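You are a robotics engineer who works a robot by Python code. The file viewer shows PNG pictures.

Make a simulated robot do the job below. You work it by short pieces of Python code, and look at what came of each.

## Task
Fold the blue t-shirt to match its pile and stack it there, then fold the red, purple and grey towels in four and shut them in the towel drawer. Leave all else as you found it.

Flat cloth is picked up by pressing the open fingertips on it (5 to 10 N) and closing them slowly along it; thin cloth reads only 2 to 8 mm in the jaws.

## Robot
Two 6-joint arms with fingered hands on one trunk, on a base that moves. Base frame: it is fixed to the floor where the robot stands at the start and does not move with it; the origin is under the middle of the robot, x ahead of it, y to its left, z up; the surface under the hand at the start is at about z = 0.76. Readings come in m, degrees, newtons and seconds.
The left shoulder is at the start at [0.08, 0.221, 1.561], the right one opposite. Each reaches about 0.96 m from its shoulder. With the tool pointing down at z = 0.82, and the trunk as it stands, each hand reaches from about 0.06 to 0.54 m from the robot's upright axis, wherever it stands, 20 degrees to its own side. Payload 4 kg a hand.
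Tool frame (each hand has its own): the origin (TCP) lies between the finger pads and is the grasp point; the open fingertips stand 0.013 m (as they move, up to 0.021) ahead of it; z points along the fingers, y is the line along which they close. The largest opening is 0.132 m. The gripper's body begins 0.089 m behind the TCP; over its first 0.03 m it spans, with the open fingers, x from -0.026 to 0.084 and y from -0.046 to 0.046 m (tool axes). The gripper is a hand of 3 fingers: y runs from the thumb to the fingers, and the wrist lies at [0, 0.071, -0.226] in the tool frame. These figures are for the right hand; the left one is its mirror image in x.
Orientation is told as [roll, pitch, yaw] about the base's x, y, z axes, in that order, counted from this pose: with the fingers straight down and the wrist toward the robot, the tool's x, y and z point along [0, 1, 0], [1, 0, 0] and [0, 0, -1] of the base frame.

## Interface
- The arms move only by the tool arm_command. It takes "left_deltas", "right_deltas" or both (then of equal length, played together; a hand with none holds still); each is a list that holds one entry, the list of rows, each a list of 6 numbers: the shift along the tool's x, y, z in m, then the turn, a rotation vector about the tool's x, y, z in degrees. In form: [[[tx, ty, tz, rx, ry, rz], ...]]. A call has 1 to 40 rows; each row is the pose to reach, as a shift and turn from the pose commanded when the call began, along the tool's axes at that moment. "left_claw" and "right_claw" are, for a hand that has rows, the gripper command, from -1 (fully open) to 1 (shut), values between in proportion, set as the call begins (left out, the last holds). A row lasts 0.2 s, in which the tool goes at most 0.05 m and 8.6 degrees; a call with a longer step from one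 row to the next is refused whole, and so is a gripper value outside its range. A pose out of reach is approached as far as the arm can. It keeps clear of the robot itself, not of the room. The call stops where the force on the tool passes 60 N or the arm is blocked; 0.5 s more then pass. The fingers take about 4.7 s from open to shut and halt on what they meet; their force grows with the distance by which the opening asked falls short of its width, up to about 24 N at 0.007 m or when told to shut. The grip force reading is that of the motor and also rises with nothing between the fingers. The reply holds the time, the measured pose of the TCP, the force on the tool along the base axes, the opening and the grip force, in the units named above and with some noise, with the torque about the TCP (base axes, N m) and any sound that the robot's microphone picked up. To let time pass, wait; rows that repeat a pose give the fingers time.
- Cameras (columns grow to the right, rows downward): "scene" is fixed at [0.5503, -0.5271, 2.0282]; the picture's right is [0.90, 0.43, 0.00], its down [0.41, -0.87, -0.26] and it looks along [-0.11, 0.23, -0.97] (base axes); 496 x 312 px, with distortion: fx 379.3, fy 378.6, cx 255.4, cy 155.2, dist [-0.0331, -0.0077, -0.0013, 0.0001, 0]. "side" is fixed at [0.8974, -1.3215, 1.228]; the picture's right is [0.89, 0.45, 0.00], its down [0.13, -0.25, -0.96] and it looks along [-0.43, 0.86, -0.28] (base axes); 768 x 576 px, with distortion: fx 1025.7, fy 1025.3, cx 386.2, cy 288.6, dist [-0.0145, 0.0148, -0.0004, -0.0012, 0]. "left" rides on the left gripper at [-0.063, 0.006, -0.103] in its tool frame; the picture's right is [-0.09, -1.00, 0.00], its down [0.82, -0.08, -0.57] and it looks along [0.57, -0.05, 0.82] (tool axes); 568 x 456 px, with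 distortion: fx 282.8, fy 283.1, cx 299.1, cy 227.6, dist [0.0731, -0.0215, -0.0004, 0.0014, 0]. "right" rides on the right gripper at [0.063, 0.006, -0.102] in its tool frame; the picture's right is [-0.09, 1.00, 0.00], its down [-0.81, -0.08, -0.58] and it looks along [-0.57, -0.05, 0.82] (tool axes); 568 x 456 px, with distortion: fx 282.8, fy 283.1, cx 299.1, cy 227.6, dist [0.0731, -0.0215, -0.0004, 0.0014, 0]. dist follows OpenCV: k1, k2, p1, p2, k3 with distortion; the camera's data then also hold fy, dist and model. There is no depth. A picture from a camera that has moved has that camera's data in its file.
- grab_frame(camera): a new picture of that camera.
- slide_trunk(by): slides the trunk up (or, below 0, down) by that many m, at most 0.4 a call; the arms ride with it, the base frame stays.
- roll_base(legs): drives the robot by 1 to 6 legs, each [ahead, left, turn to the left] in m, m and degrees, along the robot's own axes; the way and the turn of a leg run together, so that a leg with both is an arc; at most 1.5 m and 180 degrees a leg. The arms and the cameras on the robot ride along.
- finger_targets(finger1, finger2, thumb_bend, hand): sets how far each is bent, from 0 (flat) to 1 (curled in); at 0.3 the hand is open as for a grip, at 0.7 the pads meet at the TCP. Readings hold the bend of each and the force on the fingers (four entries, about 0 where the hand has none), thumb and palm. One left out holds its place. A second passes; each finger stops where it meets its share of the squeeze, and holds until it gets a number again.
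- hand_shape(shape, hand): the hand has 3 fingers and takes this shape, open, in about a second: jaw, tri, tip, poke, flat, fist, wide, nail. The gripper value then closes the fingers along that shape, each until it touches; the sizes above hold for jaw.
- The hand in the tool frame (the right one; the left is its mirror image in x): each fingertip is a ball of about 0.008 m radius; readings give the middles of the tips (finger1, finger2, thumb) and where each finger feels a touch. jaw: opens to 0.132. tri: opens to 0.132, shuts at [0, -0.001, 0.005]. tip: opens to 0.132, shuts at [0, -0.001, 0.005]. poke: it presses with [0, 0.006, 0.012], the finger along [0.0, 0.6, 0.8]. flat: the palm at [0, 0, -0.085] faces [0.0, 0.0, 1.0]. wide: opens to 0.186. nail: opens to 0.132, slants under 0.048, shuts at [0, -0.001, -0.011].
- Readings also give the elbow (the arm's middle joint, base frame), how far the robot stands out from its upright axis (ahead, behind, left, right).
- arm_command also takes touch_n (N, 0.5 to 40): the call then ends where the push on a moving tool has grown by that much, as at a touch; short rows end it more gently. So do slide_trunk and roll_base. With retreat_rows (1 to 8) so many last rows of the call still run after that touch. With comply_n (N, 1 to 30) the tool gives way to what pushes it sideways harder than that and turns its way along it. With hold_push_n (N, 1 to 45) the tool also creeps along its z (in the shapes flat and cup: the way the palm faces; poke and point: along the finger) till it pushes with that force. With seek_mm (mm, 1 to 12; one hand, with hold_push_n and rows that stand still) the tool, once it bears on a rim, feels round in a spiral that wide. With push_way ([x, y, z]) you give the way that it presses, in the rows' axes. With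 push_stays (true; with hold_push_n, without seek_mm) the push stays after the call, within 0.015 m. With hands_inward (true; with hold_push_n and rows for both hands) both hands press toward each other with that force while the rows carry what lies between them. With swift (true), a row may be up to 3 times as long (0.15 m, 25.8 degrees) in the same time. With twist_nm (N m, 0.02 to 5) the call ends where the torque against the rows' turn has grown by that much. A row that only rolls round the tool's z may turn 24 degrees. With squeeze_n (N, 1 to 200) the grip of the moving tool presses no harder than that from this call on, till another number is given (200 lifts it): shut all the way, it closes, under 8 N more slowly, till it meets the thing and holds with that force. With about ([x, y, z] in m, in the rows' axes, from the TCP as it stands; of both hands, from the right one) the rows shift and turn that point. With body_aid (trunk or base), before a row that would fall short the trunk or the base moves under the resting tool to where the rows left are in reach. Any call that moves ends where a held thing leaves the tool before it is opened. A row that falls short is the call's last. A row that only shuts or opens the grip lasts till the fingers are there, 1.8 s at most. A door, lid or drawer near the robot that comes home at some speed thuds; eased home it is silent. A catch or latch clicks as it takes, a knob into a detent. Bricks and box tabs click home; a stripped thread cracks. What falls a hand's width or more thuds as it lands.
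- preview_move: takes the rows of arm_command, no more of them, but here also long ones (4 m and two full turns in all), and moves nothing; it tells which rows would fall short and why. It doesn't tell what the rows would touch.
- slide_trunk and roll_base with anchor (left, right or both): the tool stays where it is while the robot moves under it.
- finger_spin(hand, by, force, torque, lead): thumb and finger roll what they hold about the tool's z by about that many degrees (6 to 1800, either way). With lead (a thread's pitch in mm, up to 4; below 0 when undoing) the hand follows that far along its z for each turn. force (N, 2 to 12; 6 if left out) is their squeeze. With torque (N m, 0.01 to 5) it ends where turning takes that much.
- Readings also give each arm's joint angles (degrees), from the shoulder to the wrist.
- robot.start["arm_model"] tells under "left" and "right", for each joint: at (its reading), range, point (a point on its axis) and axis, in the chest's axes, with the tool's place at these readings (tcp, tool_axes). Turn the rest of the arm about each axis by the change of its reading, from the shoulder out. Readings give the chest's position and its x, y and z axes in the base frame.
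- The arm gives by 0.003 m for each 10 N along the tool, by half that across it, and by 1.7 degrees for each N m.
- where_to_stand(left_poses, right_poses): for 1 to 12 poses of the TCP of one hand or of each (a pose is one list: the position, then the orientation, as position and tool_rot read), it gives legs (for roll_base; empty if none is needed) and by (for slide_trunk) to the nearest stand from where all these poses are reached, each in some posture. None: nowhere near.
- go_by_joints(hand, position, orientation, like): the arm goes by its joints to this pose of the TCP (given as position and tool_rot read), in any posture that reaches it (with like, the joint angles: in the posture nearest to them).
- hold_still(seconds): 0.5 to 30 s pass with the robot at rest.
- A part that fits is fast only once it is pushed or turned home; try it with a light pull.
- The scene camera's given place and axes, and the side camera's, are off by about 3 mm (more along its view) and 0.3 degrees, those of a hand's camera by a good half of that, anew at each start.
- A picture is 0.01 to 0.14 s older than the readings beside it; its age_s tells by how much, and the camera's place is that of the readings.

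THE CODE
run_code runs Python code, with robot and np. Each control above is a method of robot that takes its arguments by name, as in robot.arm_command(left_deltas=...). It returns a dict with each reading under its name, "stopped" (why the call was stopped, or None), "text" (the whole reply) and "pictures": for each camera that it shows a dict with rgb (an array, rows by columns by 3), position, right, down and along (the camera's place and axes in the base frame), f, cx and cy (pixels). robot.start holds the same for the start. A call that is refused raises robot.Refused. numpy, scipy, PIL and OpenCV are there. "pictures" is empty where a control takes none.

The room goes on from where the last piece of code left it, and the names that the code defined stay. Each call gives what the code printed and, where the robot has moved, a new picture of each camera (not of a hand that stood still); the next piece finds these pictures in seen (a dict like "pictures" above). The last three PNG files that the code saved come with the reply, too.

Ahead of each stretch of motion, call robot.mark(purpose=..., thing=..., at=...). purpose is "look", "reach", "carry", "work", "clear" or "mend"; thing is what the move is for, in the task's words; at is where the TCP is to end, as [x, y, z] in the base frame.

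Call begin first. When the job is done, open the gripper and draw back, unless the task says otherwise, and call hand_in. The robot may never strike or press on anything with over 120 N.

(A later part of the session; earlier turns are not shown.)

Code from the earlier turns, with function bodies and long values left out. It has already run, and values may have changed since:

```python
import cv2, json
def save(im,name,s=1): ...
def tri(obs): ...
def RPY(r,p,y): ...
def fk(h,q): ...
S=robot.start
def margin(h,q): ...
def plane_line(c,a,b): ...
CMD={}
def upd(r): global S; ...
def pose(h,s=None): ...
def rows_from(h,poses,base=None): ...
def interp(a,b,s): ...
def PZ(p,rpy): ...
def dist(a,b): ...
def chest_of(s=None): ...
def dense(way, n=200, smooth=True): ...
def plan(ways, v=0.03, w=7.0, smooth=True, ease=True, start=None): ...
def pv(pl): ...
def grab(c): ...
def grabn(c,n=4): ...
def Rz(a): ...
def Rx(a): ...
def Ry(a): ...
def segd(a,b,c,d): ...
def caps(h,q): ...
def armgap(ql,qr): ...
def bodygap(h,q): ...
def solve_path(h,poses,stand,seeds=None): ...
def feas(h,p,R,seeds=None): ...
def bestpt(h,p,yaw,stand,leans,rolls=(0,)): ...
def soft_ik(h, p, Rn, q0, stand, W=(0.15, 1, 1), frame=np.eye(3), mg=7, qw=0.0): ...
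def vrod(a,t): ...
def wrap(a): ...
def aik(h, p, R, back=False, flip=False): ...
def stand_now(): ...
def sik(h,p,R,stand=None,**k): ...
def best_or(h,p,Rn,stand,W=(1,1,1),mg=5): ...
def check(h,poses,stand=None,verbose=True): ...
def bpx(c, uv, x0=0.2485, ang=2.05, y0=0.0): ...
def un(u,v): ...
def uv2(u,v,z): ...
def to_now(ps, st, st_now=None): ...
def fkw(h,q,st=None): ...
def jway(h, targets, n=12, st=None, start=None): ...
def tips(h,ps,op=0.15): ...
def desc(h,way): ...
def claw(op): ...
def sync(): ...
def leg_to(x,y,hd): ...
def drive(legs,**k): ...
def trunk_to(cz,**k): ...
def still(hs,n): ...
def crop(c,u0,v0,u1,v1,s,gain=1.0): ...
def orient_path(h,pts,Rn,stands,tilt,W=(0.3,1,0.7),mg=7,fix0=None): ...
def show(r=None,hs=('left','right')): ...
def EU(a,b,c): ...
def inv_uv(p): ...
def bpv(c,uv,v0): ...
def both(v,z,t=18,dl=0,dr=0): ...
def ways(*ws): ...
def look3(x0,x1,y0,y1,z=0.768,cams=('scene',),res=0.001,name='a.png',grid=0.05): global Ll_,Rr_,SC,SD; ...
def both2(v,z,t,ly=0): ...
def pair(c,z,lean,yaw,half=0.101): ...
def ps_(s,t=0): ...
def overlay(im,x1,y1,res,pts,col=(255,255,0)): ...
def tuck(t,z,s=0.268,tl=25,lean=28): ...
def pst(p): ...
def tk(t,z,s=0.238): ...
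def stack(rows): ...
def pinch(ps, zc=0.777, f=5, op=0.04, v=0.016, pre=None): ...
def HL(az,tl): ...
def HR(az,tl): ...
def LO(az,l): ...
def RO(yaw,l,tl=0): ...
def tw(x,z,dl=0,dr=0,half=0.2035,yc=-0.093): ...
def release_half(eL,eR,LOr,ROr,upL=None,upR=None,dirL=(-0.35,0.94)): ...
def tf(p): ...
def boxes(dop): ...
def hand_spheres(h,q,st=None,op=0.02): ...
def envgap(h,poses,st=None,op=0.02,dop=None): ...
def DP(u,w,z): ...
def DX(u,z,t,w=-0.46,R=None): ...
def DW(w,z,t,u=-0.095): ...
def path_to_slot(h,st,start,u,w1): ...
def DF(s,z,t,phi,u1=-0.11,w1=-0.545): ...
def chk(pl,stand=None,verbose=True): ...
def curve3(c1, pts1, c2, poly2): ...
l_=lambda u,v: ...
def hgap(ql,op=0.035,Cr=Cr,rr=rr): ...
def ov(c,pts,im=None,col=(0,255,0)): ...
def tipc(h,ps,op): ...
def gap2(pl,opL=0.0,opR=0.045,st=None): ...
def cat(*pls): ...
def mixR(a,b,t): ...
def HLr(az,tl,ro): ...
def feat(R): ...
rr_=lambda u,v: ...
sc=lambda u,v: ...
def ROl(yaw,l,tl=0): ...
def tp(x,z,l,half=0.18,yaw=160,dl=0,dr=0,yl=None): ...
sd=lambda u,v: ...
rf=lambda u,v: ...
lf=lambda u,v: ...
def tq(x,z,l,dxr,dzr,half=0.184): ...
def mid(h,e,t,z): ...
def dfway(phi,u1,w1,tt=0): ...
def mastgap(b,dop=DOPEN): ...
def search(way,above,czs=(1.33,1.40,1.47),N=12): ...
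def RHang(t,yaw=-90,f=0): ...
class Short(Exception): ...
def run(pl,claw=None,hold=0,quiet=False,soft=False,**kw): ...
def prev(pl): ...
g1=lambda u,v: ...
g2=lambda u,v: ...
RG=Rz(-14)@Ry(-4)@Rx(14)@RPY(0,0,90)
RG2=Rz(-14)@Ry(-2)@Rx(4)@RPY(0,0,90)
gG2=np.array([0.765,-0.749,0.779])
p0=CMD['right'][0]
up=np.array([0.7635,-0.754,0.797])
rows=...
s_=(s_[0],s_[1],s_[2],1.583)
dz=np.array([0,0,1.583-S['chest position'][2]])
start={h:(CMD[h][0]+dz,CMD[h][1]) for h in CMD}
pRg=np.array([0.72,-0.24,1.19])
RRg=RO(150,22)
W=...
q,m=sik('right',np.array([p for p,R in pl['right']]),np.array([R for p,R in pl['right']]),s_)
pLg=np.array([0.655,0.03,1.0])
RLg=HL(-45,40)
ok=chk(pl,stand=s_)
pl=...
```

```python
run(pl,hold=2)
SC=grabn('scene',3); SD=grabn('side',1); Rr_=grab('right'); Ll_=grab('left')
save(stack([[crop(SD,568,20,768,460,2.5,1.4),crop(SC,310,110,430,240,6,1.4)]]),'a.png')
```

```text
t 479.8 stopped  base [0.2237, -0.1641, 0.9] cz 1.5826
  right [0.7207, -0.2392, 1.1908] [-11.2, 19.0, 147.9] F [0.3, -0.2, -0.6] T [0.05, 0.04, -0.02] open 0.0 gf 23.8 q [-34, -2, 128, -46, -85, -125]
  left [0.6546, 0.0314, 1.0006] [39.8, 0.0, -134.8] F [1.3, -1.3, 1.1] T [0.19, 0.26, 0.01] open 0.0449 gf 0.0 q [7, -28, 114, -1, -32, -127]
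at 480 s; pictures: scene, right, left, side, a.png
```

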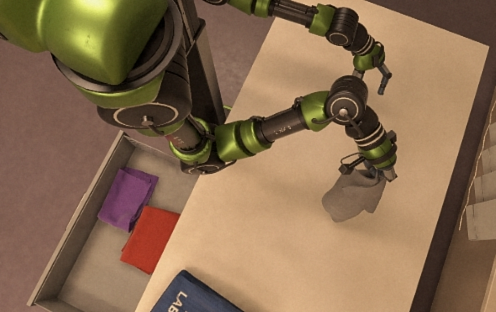

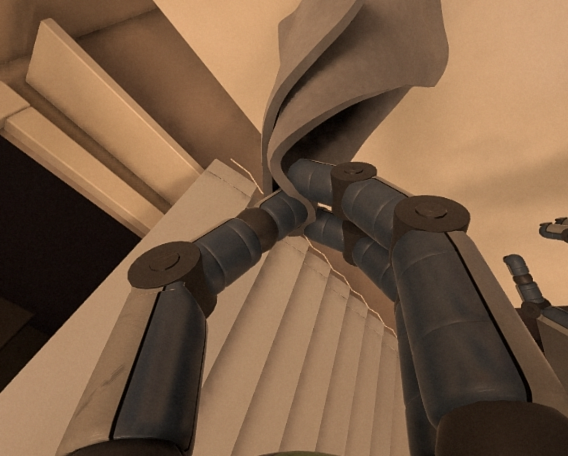

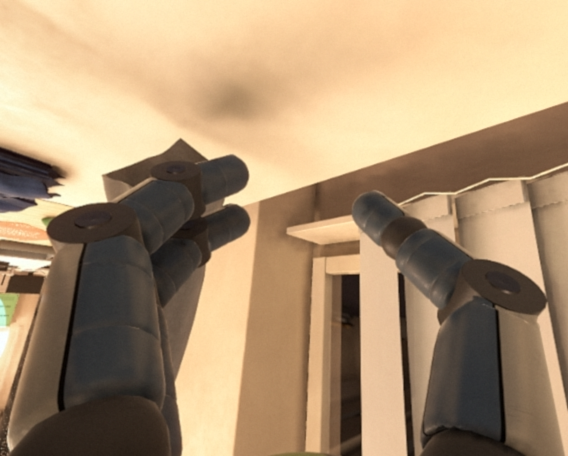

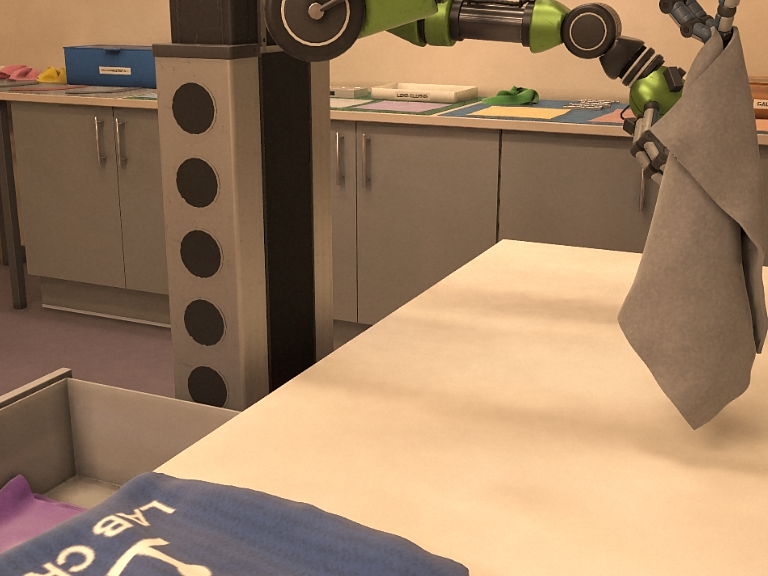

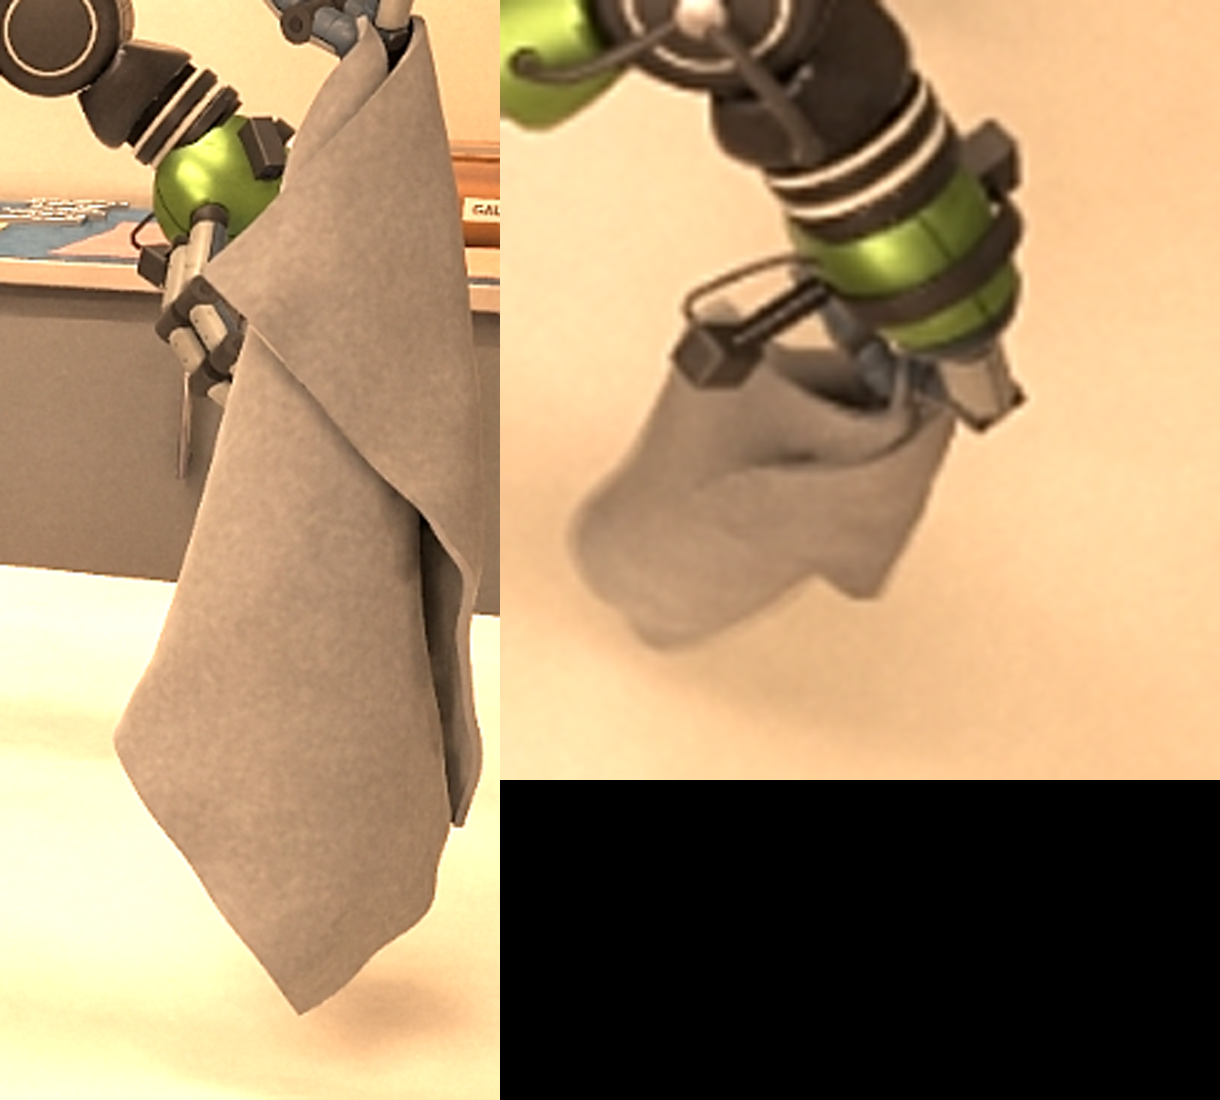

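```python
SC=grabn('scene',4); SD=grabn('side',2); Rr_=grabn('right',2); Ll_=grabn('left',2)
save(stack([[crop(SD,568,20,768,460,2.5,1.4),crop(SC,310,140,410,240,8,1.4)]]),'a.png')
save(stack([[crop(Ll_,70,110,260,456,3,1.5),crop(Rr_,230,0,480,260,3.5,1.6)]]),'b.png')
```

```text
at 484 s; pictures: a.png, b.png
```

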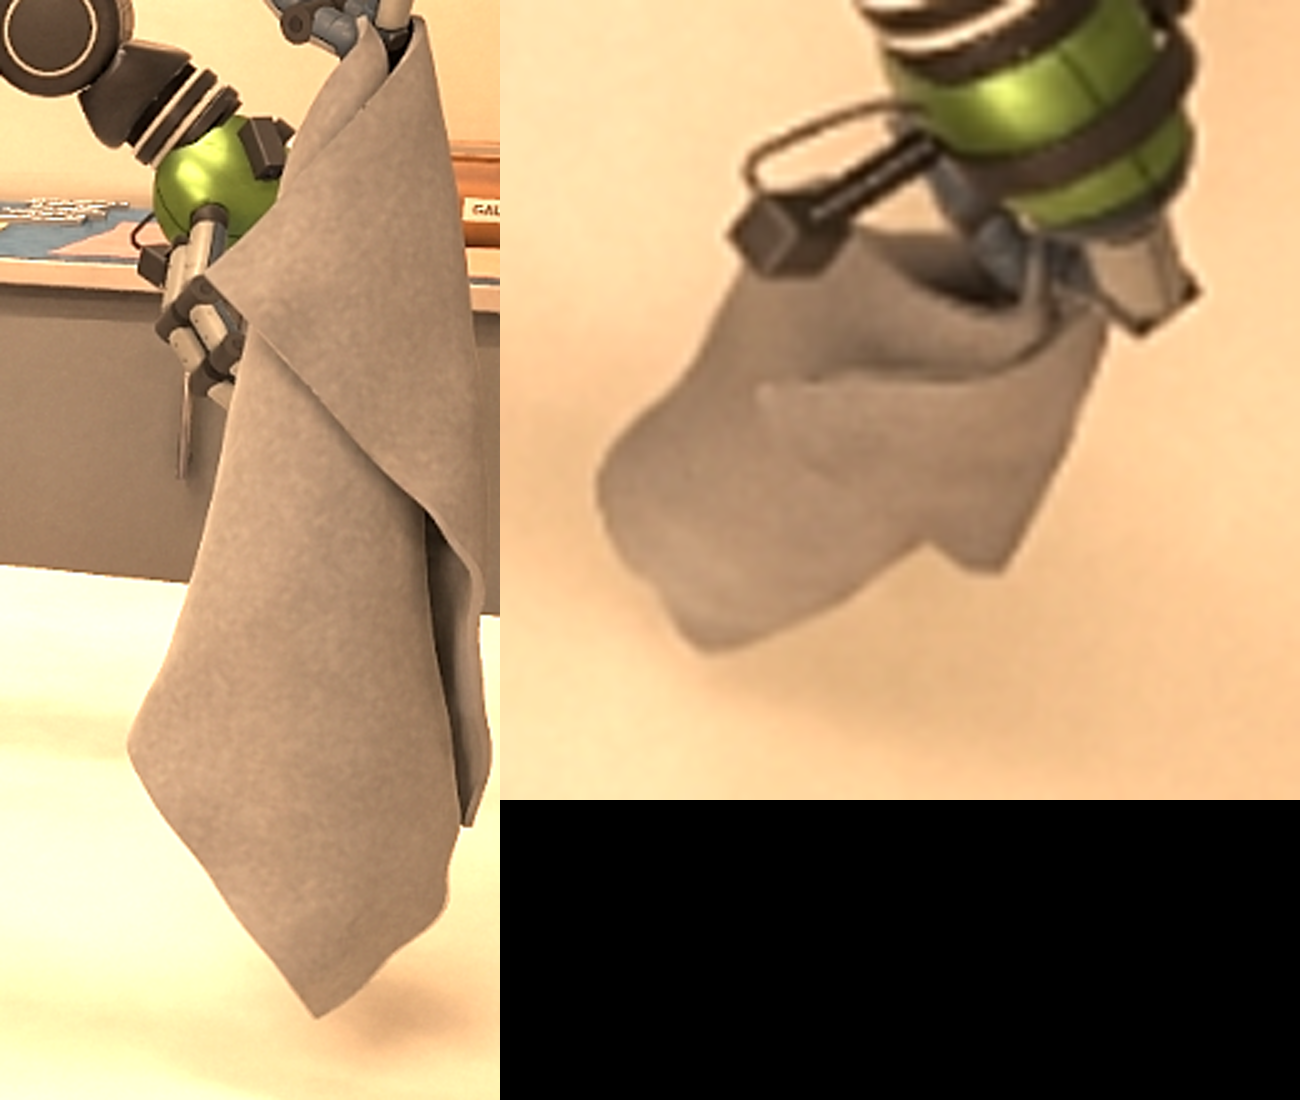

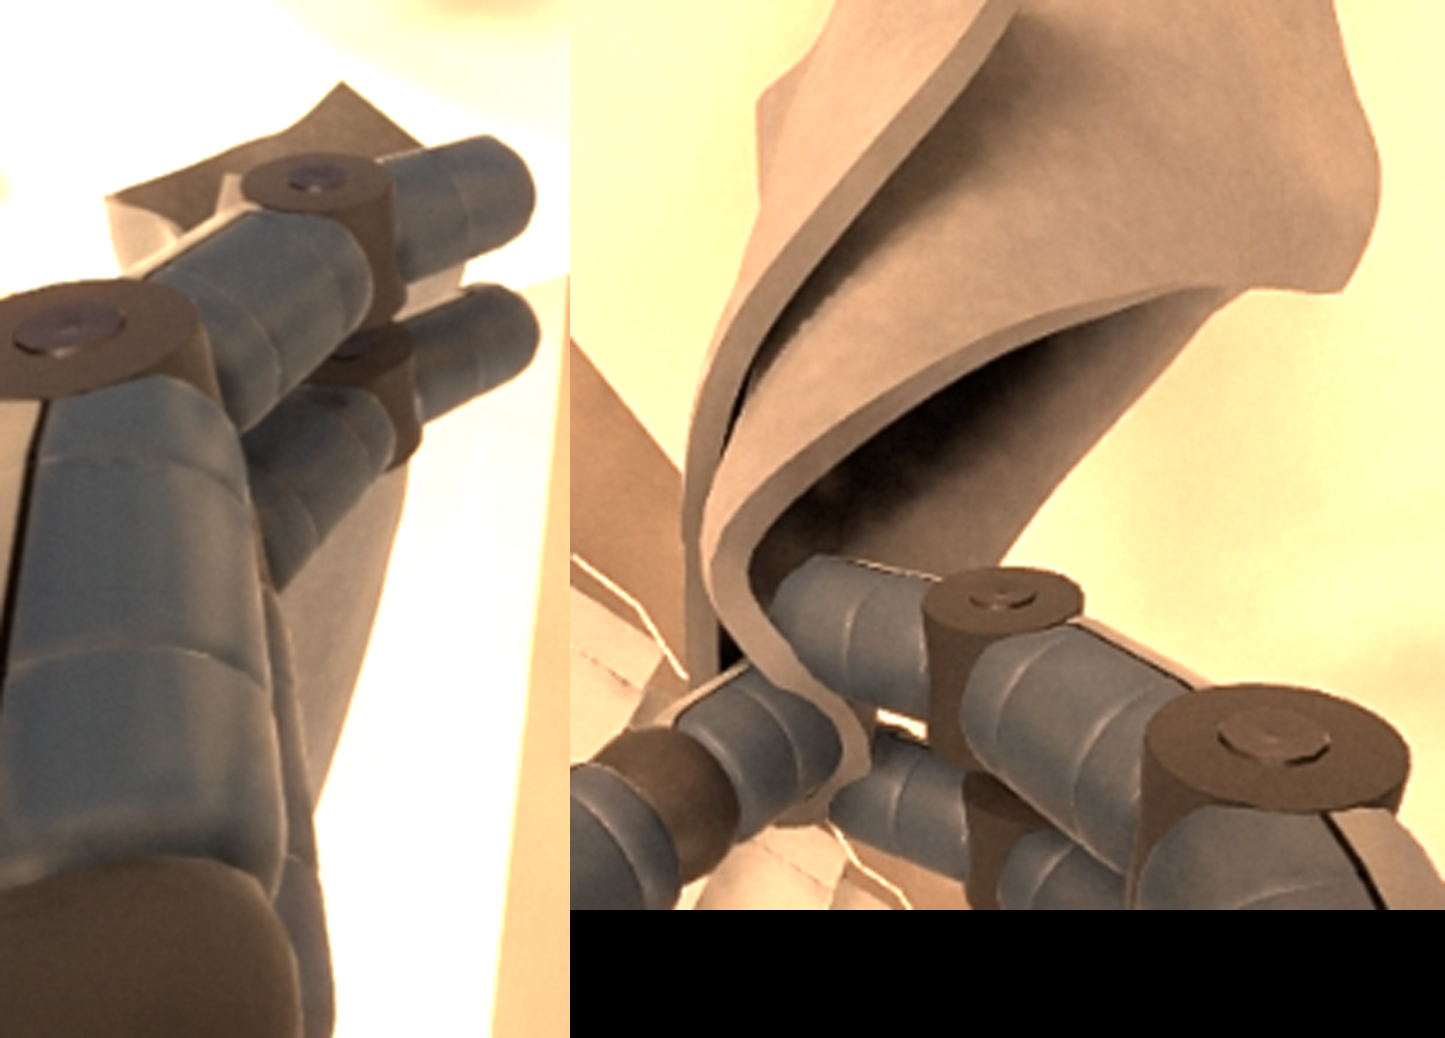

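```python
sd=lambda u,v:(568+u/2.5-0.3,20+v/2.5-0.3); sc=lambda u,v:(310+(u-500)/8-0.44,140+v/8-0.44); lf=lambda u,v:(70+u/3-0.33,110+v/3-0.33); rf=lambda u,v:(230+(u-570)/3.5-0.36,v/3.5-0.36)
print('D1',tri([(Rr_,rf(1343,292)),(Ll_,lf(230,175))]))
print('fold',tri([(SD,sd(128,745)),(Ll_,lf(107,197))]),tri([(SD,sd(128,745)),(SC,sc(598,490))]))
print('C1',tri([(SD,sd(318,1018)),(Ll_,lf(342,83)),(SC,sc(708,652))]))
print('A1',tri([(SD,sd(205,272)),(SC,sc(757,392))]))
print('B1',tri([(SD,sd(468,826)),(SC,sc(1000,572))]))
print(pose('right')[0],Ll_['position'])
```

```text
D1 (array([ 0.6705, -0.1624,  0.9259]), [0.01248664188556463, 0.012486641885564516])
fold (array([ 0.658 , -0.2957,  0.8971]), [0.0005831066217654002, 0.000583106621765276]) (array([ 0.6597, -0.2974,  0.898 ]), [0.001903719886969224, 0.0019037198869692243])
C1 (array([ 0.7444, -0.312 ,  0.7921]), [0.004807131825650457, 0.005332505016839423, 0.008175257004169538])
A1 (array([ 0.6745, -0.2878,  1.0954]), [0.0007311910328113653, 0.0007311910328112936])
B1 (array([ 0.8031, -0.2588,  0.8743]), [0.011651795451879951, 0.011651795451880081])
[ 0.7207 -0.2392  1.1908] [0.5701 0.1081 1.039 ]
at 484 s; pictures: none, as the robot has not moved
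```

```python
for az,tl in ((-70,50),(-80,50),(-80,60),(-90,50),(-90,60)):
    R=HL(az,tl); q,m=sik('left',np.array([[0.655,-0.10,0.975],[0.665,-0.195,0.94]]),np.array([R,R])); print(az,tl,m.round(0),q.round(0).tolist(),[round(bodygap('left',x),3) for x in q])
RLp=HL(-75,52); pLp=np.array([0.65,-0.095,0.975])
pl=plan({'left':[(pLp,RLp)]},v=0.025); print(chk(pl)); prev(pl)
```

```text
-70 50 [10. 51.] [[-6.0, -22.0, 101.0, 38.0, -25.0, -162.0], [-27.0, -15.0, 89.0, -13.0, -15.0, -104.0]] [np.float64(0.083), np.float64(0.117)]
-80 50 [-7. 14.] [[-1.0, -18.0, 98.0, 52.0, -36.0, 179.0], [-21.0, -12.0, 87.0, 35.0, -19.0, -158.0]] [np.float64(0.083), np.float64(0.114)]
-80 60 [ 9. 10.] [[4.0, -17.0, 92.0, 72.0, -39.0, 163.0], [-17.0, -12.0, 81.0, 80.0, -19.0, 162.0]] [np.float64(0.08), np.float64(0.112)]
-90 50 [ 4. -5.] [[2.0, -14.0, 95.0, 57.0, -47.0, 168.0], [-16.0, -9.0, 84.0, 54.0, -29.0, 177.0]] [np.float64(0.093), np.float64(0.117)]
-90 60 [13. 15.] [[6.0, -12.0, 88.0, 72.0, -51.0, 159.0], [-12.0, -8.0, 77.0, 79.0, -32.0, 157.0]] [np.float64(0.097), np.float64(0.12)]
left margin -7.6 (row 6/7) jump 10.0 body 0.05 worst q [  -1.  -21.   99.   53.  -31. -180.] end [  -1.  -21.   99.   53.  -31. -180.]
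  arm gap 0.177 body 0.050 first step 4
False
preview: left hand would fall short: row 6, 7 (row 6: joint 6 at its end (1 is at the shoulder); short by 0.008 m and 2.0 degrees; another posture of the arm reaches the last pose; with body_aid the robot looks for a place from which the rows are in reach)
left fingertips at the last pose, as now bent (base
at 485 s; pictures: scene, side
```

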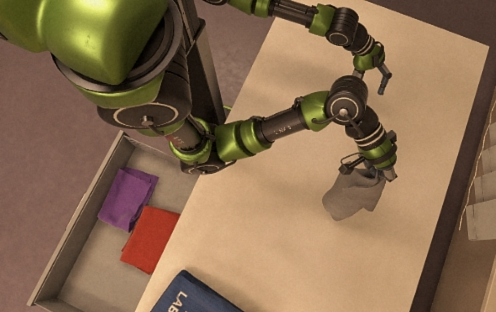

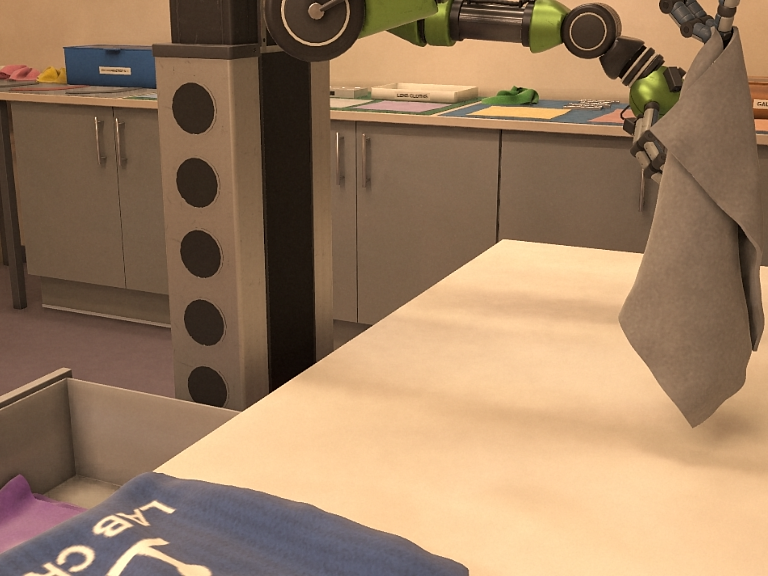

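```python
RLp=HL(-60,44); pLp=np.array([0.635,-0.105,0.965])
pl=plan({'left':[(pLp,RLp)]},v=0.025); ok=chk(pl); prev(pl)
if ok:
    robot.mark(purpose='reach',thing='grey towel',at=[0.665,-0.19,0.94])
    run(pl,claw={'left':claw(0.04)})
    SC=grabn('scene',2); SD=grabn('side',1); Rr_=grabn('right',1); Ll_=grabn('left',1)
    save(stack([[crop(Ll_,100,0,450,400,2.4,1.3),crop(Rr_,300,0,568,260,2.6,1.6)]]),'b.png')
```

```text
left margin 33.9 (row 0/7) jump 4.5 body 0.05 worst q [   4.  -28.  113.   -2.  -31. -124.] end [ -19.  -26.  105.  -18.  -24. -102.]
  arm gap 0.172 body 0.053 first step 3
preview: every row is in reach
left fingertips at the last pose, as now bent (base frame): [[0.605, -0.115, 0.954], [0.615, -0.13, 0.971], [0.664, -0.091, 0.963]]
t 487.1 stopped  base [0.2237, -0.1641, 0.9] cz 1.5826
  left [0.6345, -0.1038, 0.9655] [44.0, 0.0, -150.0] F [1.4, -0.7, 0.8] T [0.12, 0.22, -0.09] open 0.0398 gf 0.1 q [-19, -26, 105, -17, -24, -103]
at 487 s; pictures: scene, left, side, b.png
```

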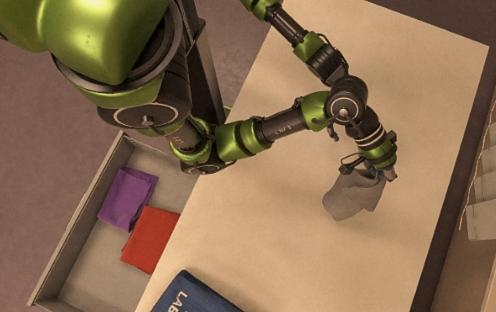

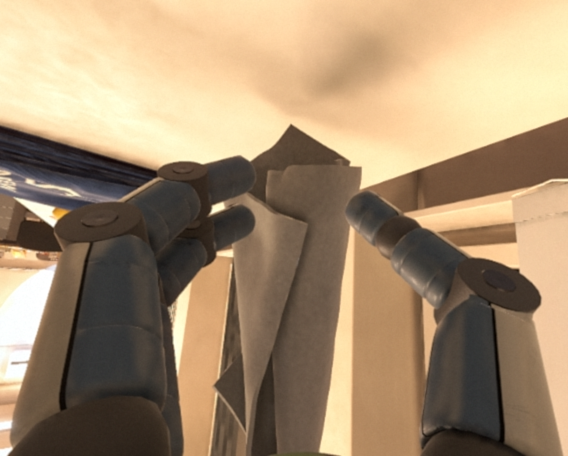

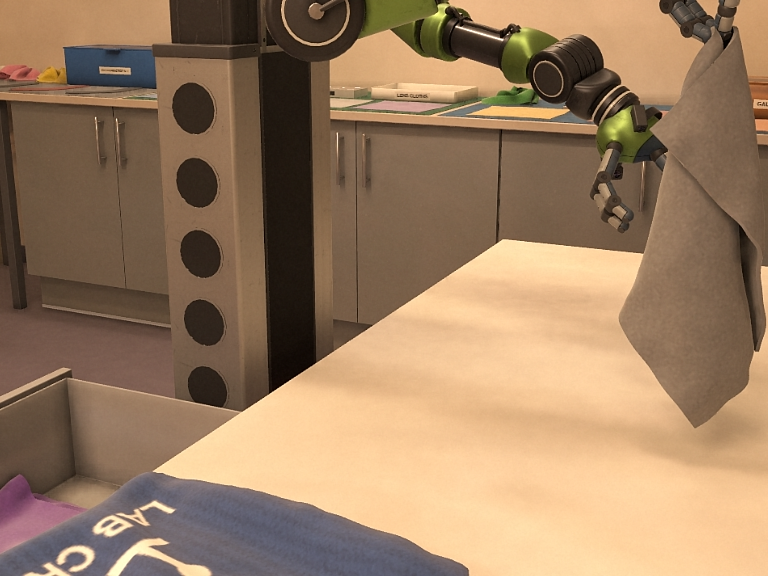

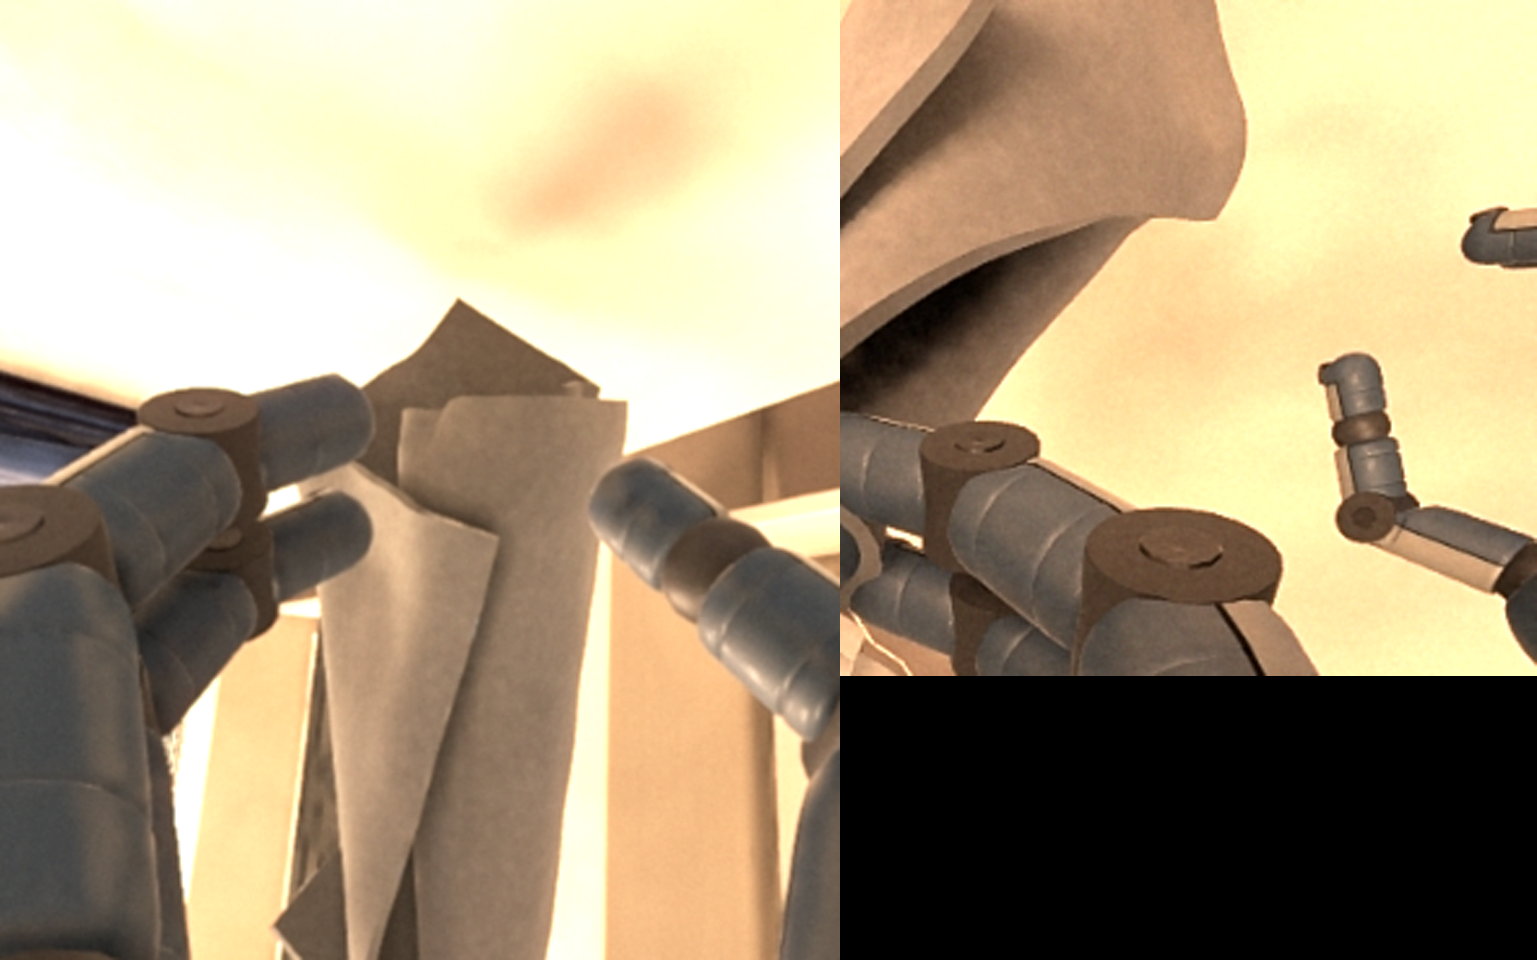

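```python
Rr_=grabn('right',2); Ll_=grabn('left',2)
save(stack([[crop(Ll_,200,130,380,400,4,1.3),crop(Rr_,360,0,500,140,5,1.6)]]),'b.png')
lf=lambda u,v:(100+u/2.4-0.3,v/2.4-0.3); rf=lambda u,v:(300+(u-840)/2.6-0.3,v/2.6-0.3)
D1=tri([(Ll_,lf(498,538)),(Rr_,rf(1217,219))]); print(D1)
print('short edge'); E1=curve3(Ll_,[lf(470,526),lf(420,508),lf(390,486),lf(355,462)],Rr_,[rf(1217,219),rf(1235,188),rf(1245,150),rf(1245,110),rf(1232,65),rf(1218,10)])
print('long edge'); E2=curve3(Ll_,[lf(487,590),lf(462,670),lf(435,760),lf(410,850)],Rr_,[rf(1217,219),rf(1160,217),rf(1110,220),rf(1030,238),rf(950,268),rf(850,325)])
```

```text
(array([ 0.6852, -0.1705,  0.9532]), [0.0008731133966276123, 0.0008731133966275581])
short edge
(295.53333333333336, 218.86666666666667) [ 0.6789 -0.1752  0.9502] [0. 0.]
(274.7, 211.36666666666667) [ 0.6696 -0.1907  0.9437] [0. 0.]
(262.2, 202.2) [ 0.6681 -0.2107  0.9328] [0. 0.]
(247.61666666666667, 192.2) [ 0.6647 -0.2266  0.9222] [0.0034 0.0034]
long edge
(302.6166666666667, 245.53333333333333) [ 0.6913 -0.1821  0.9677] [0. 0.]
(292.2, 278.8666666666667) [ 0.6909 -0.1932  0.9929] [0. 0.]
(280.95, 316.3666666666667) [ 0.6911 -0.2062  1.0222] [0. 0.]
(270.53333333333336, 353.8666666666667) [ 0.692  -0.2197  1.0524] [0. 0.]
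at 487 s; pictures: b.png
```

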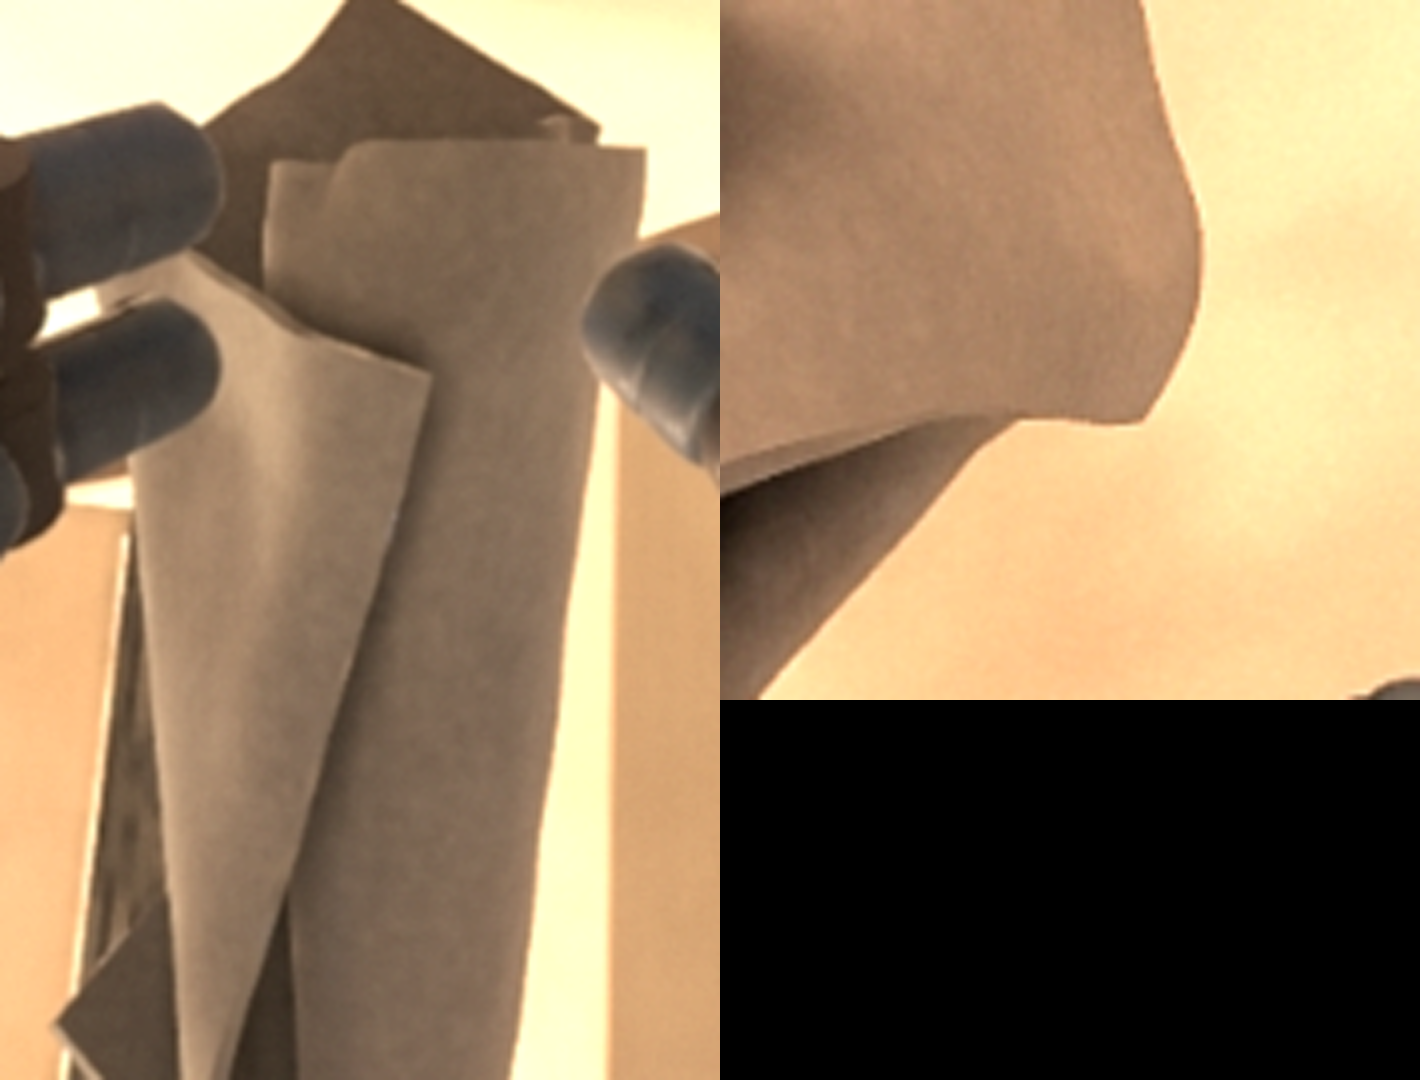

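```python
RLq=HL(-67,46); lat=np.array([np.cos(np.radians(23)),np.sin(np.radians(23)),0]); fw=np.array([lat[1],-lat[0],0])
tipD=np.array([0.678,-0.200,0.961])+0.004*lat; gL=tipD-0.005*RLq[:,2]
pl=plan({'left':[(gL-0.055*fw+[0,0,0.002],mixR(RLp,RLq,0.6)),(gL,RLq)]},v=0.014)
ok=chk(pl); prev(pl)
if ok:
    robot.mark(purpose='reach',thing='grey towel',at=gL.tolist())
    run(pl,claw={'left':claw(0.056)},quiet=True)
    Rr_=grabn('right',1); Ll_=grabn('left',1)
    save(stack([[crop(Ll_,130,50,470,400,2.4,1.3),crop(Rr_,340,0,568,220,3,1.6)]]),'b.png')
```

```text
left margin 41.3 (row 0/9) jump 1.7 body 0.11 worst q [ -20.  -25.  104.  -17.  -24. -103.] end [-29. -14.  95. -21. -26. -97.]
  arm gap 0.122 body 0.107 first step 1
preview: every row is in reach
left fingertips at the last pose, as now bent (base frame): [[0.652, -0.201, 0.953], [0.659, -0.216, 0.971], [0.708, -0.186, 0.963]]
at 490 s; pictures: scene, left, side, b.png
```

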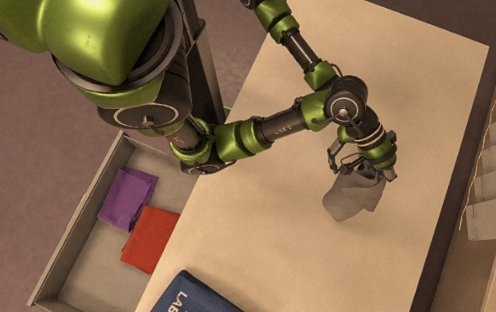

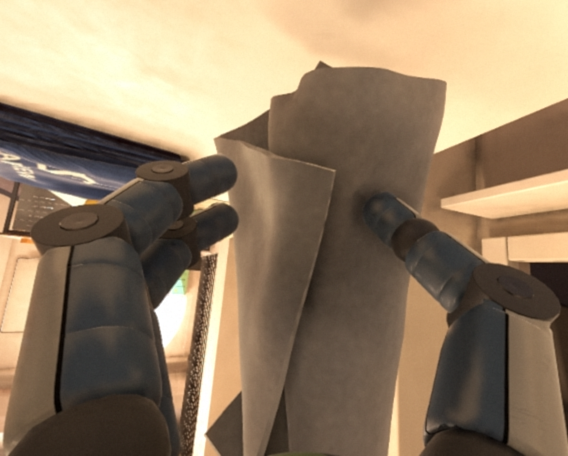

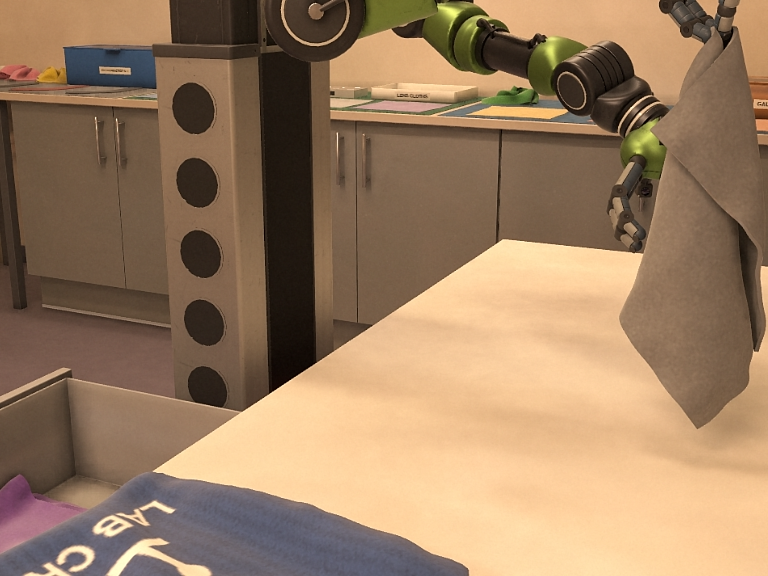

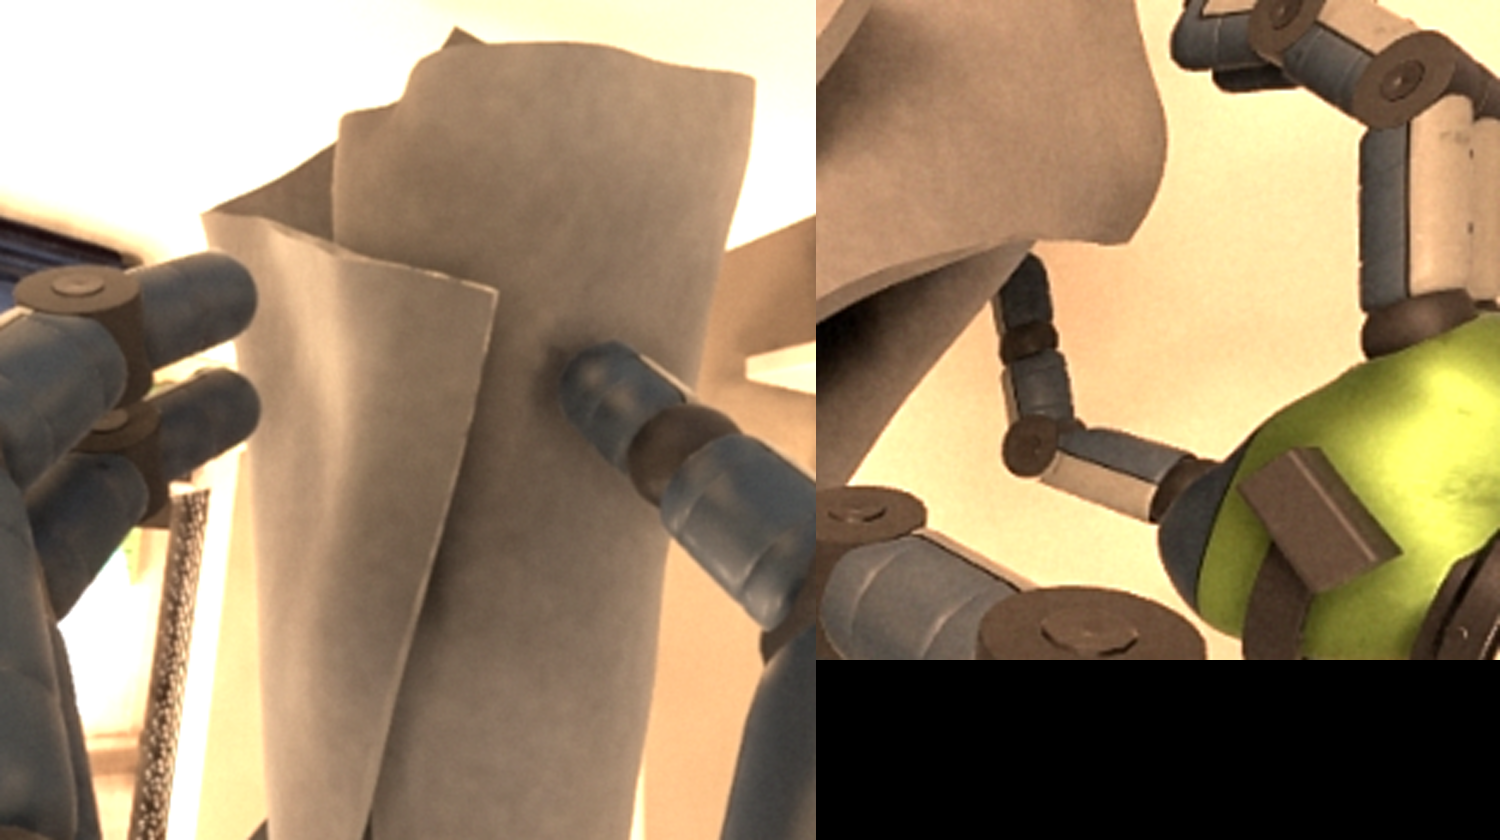

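```python
p0=CMD['left'][0]
run({'left':[(p0,RLq)]*5+[(p0-fw*0.001*i,RLq) for i in range(1,5)]+[(p0-fw*0.004,RLq)]*2},claw={'left':1})
Rr_=grabn('right',1); Ll_=grabn('left',1)
save(stack([[crop(Ll_,130,50,470,400,2.4,1.3),crop(Rr_,340,0,568,220,3,1.6)]]),'b.png')
```

```text
t 495.2 stopped  base [0.2237, -0.1641, 0.9] cz 1.5826
  left [0.6783, -0.1904, 0.9656] [45.8, -0.3, -156.7] F [1.2, -1.2, 1.2] T [0.16, 0.15, -0.04] open 0.0 gf 23.6 q [-28, -15, 97, -20, -26, -98]
at 495 s; pictures: scene, left, side, b.png
```

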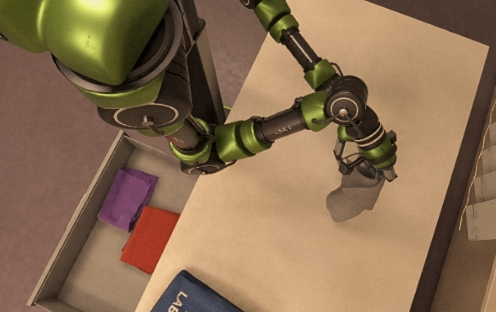

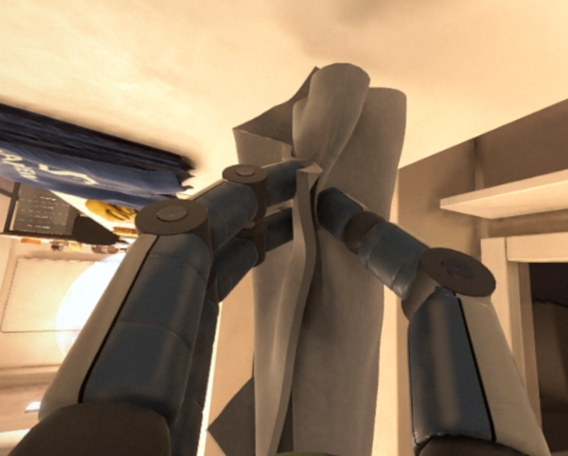

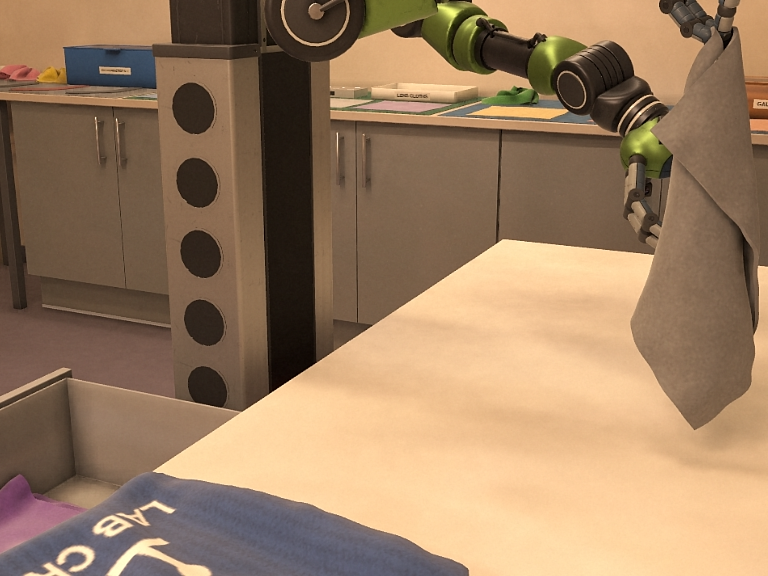

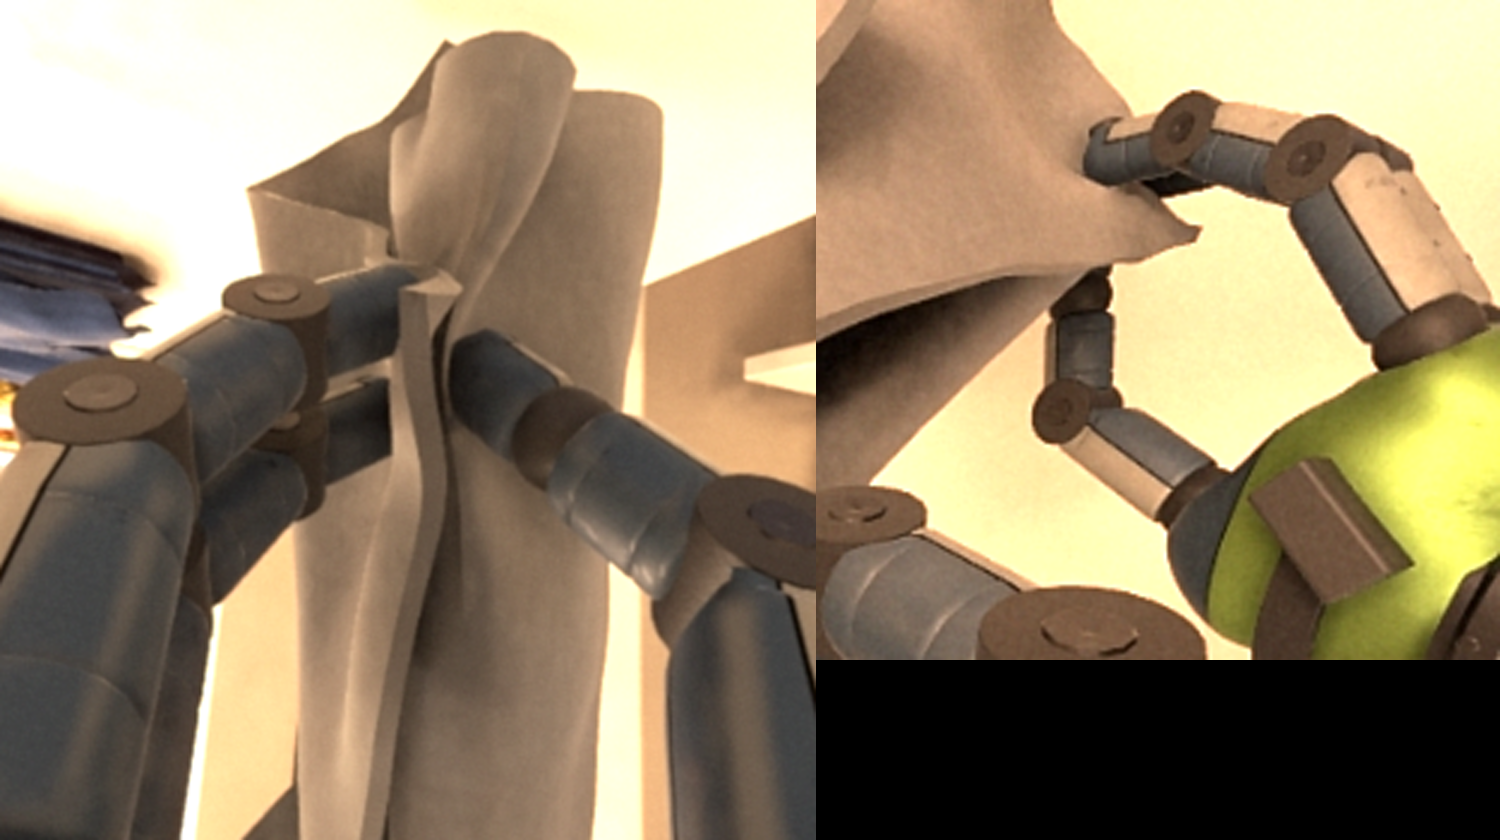

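```python
p0=CMD['left'][0]; d_=-fw*0.006-lat*0.010
robot.mark(purpose='mend',thing='grey towel',at=(p0+d_).tolist())
run({'left':[(p0,RLq)]*2+[(p0+d_*t,RLq) for t in (0.3,0.7,1.0)]},claw={'left':claw(0.02)})
Rr_=grabn('right',1); Ll_=grabn('left',1)
save(stack([[crop(Ll_,130,50,470,400,2.4,1.3),crop(Rr_,340,0,568,220,3,1.6)]]),'b.png')
```

```text
t 497.4 stopped  base [0.2237, -0.1641, 0.9] cz 1.5826
  left [0.6668, -0.1885, 0.9655] [45.8, -0.3, -156.7] F [1.2, -0.3, 1.2] T [0.12, 0.19, -0.11] open 0.0199 gf 0.0 q [-29, -16, 98, -22, -26, -96]
at 498 s; pictures: scene, left, side, b.png
```

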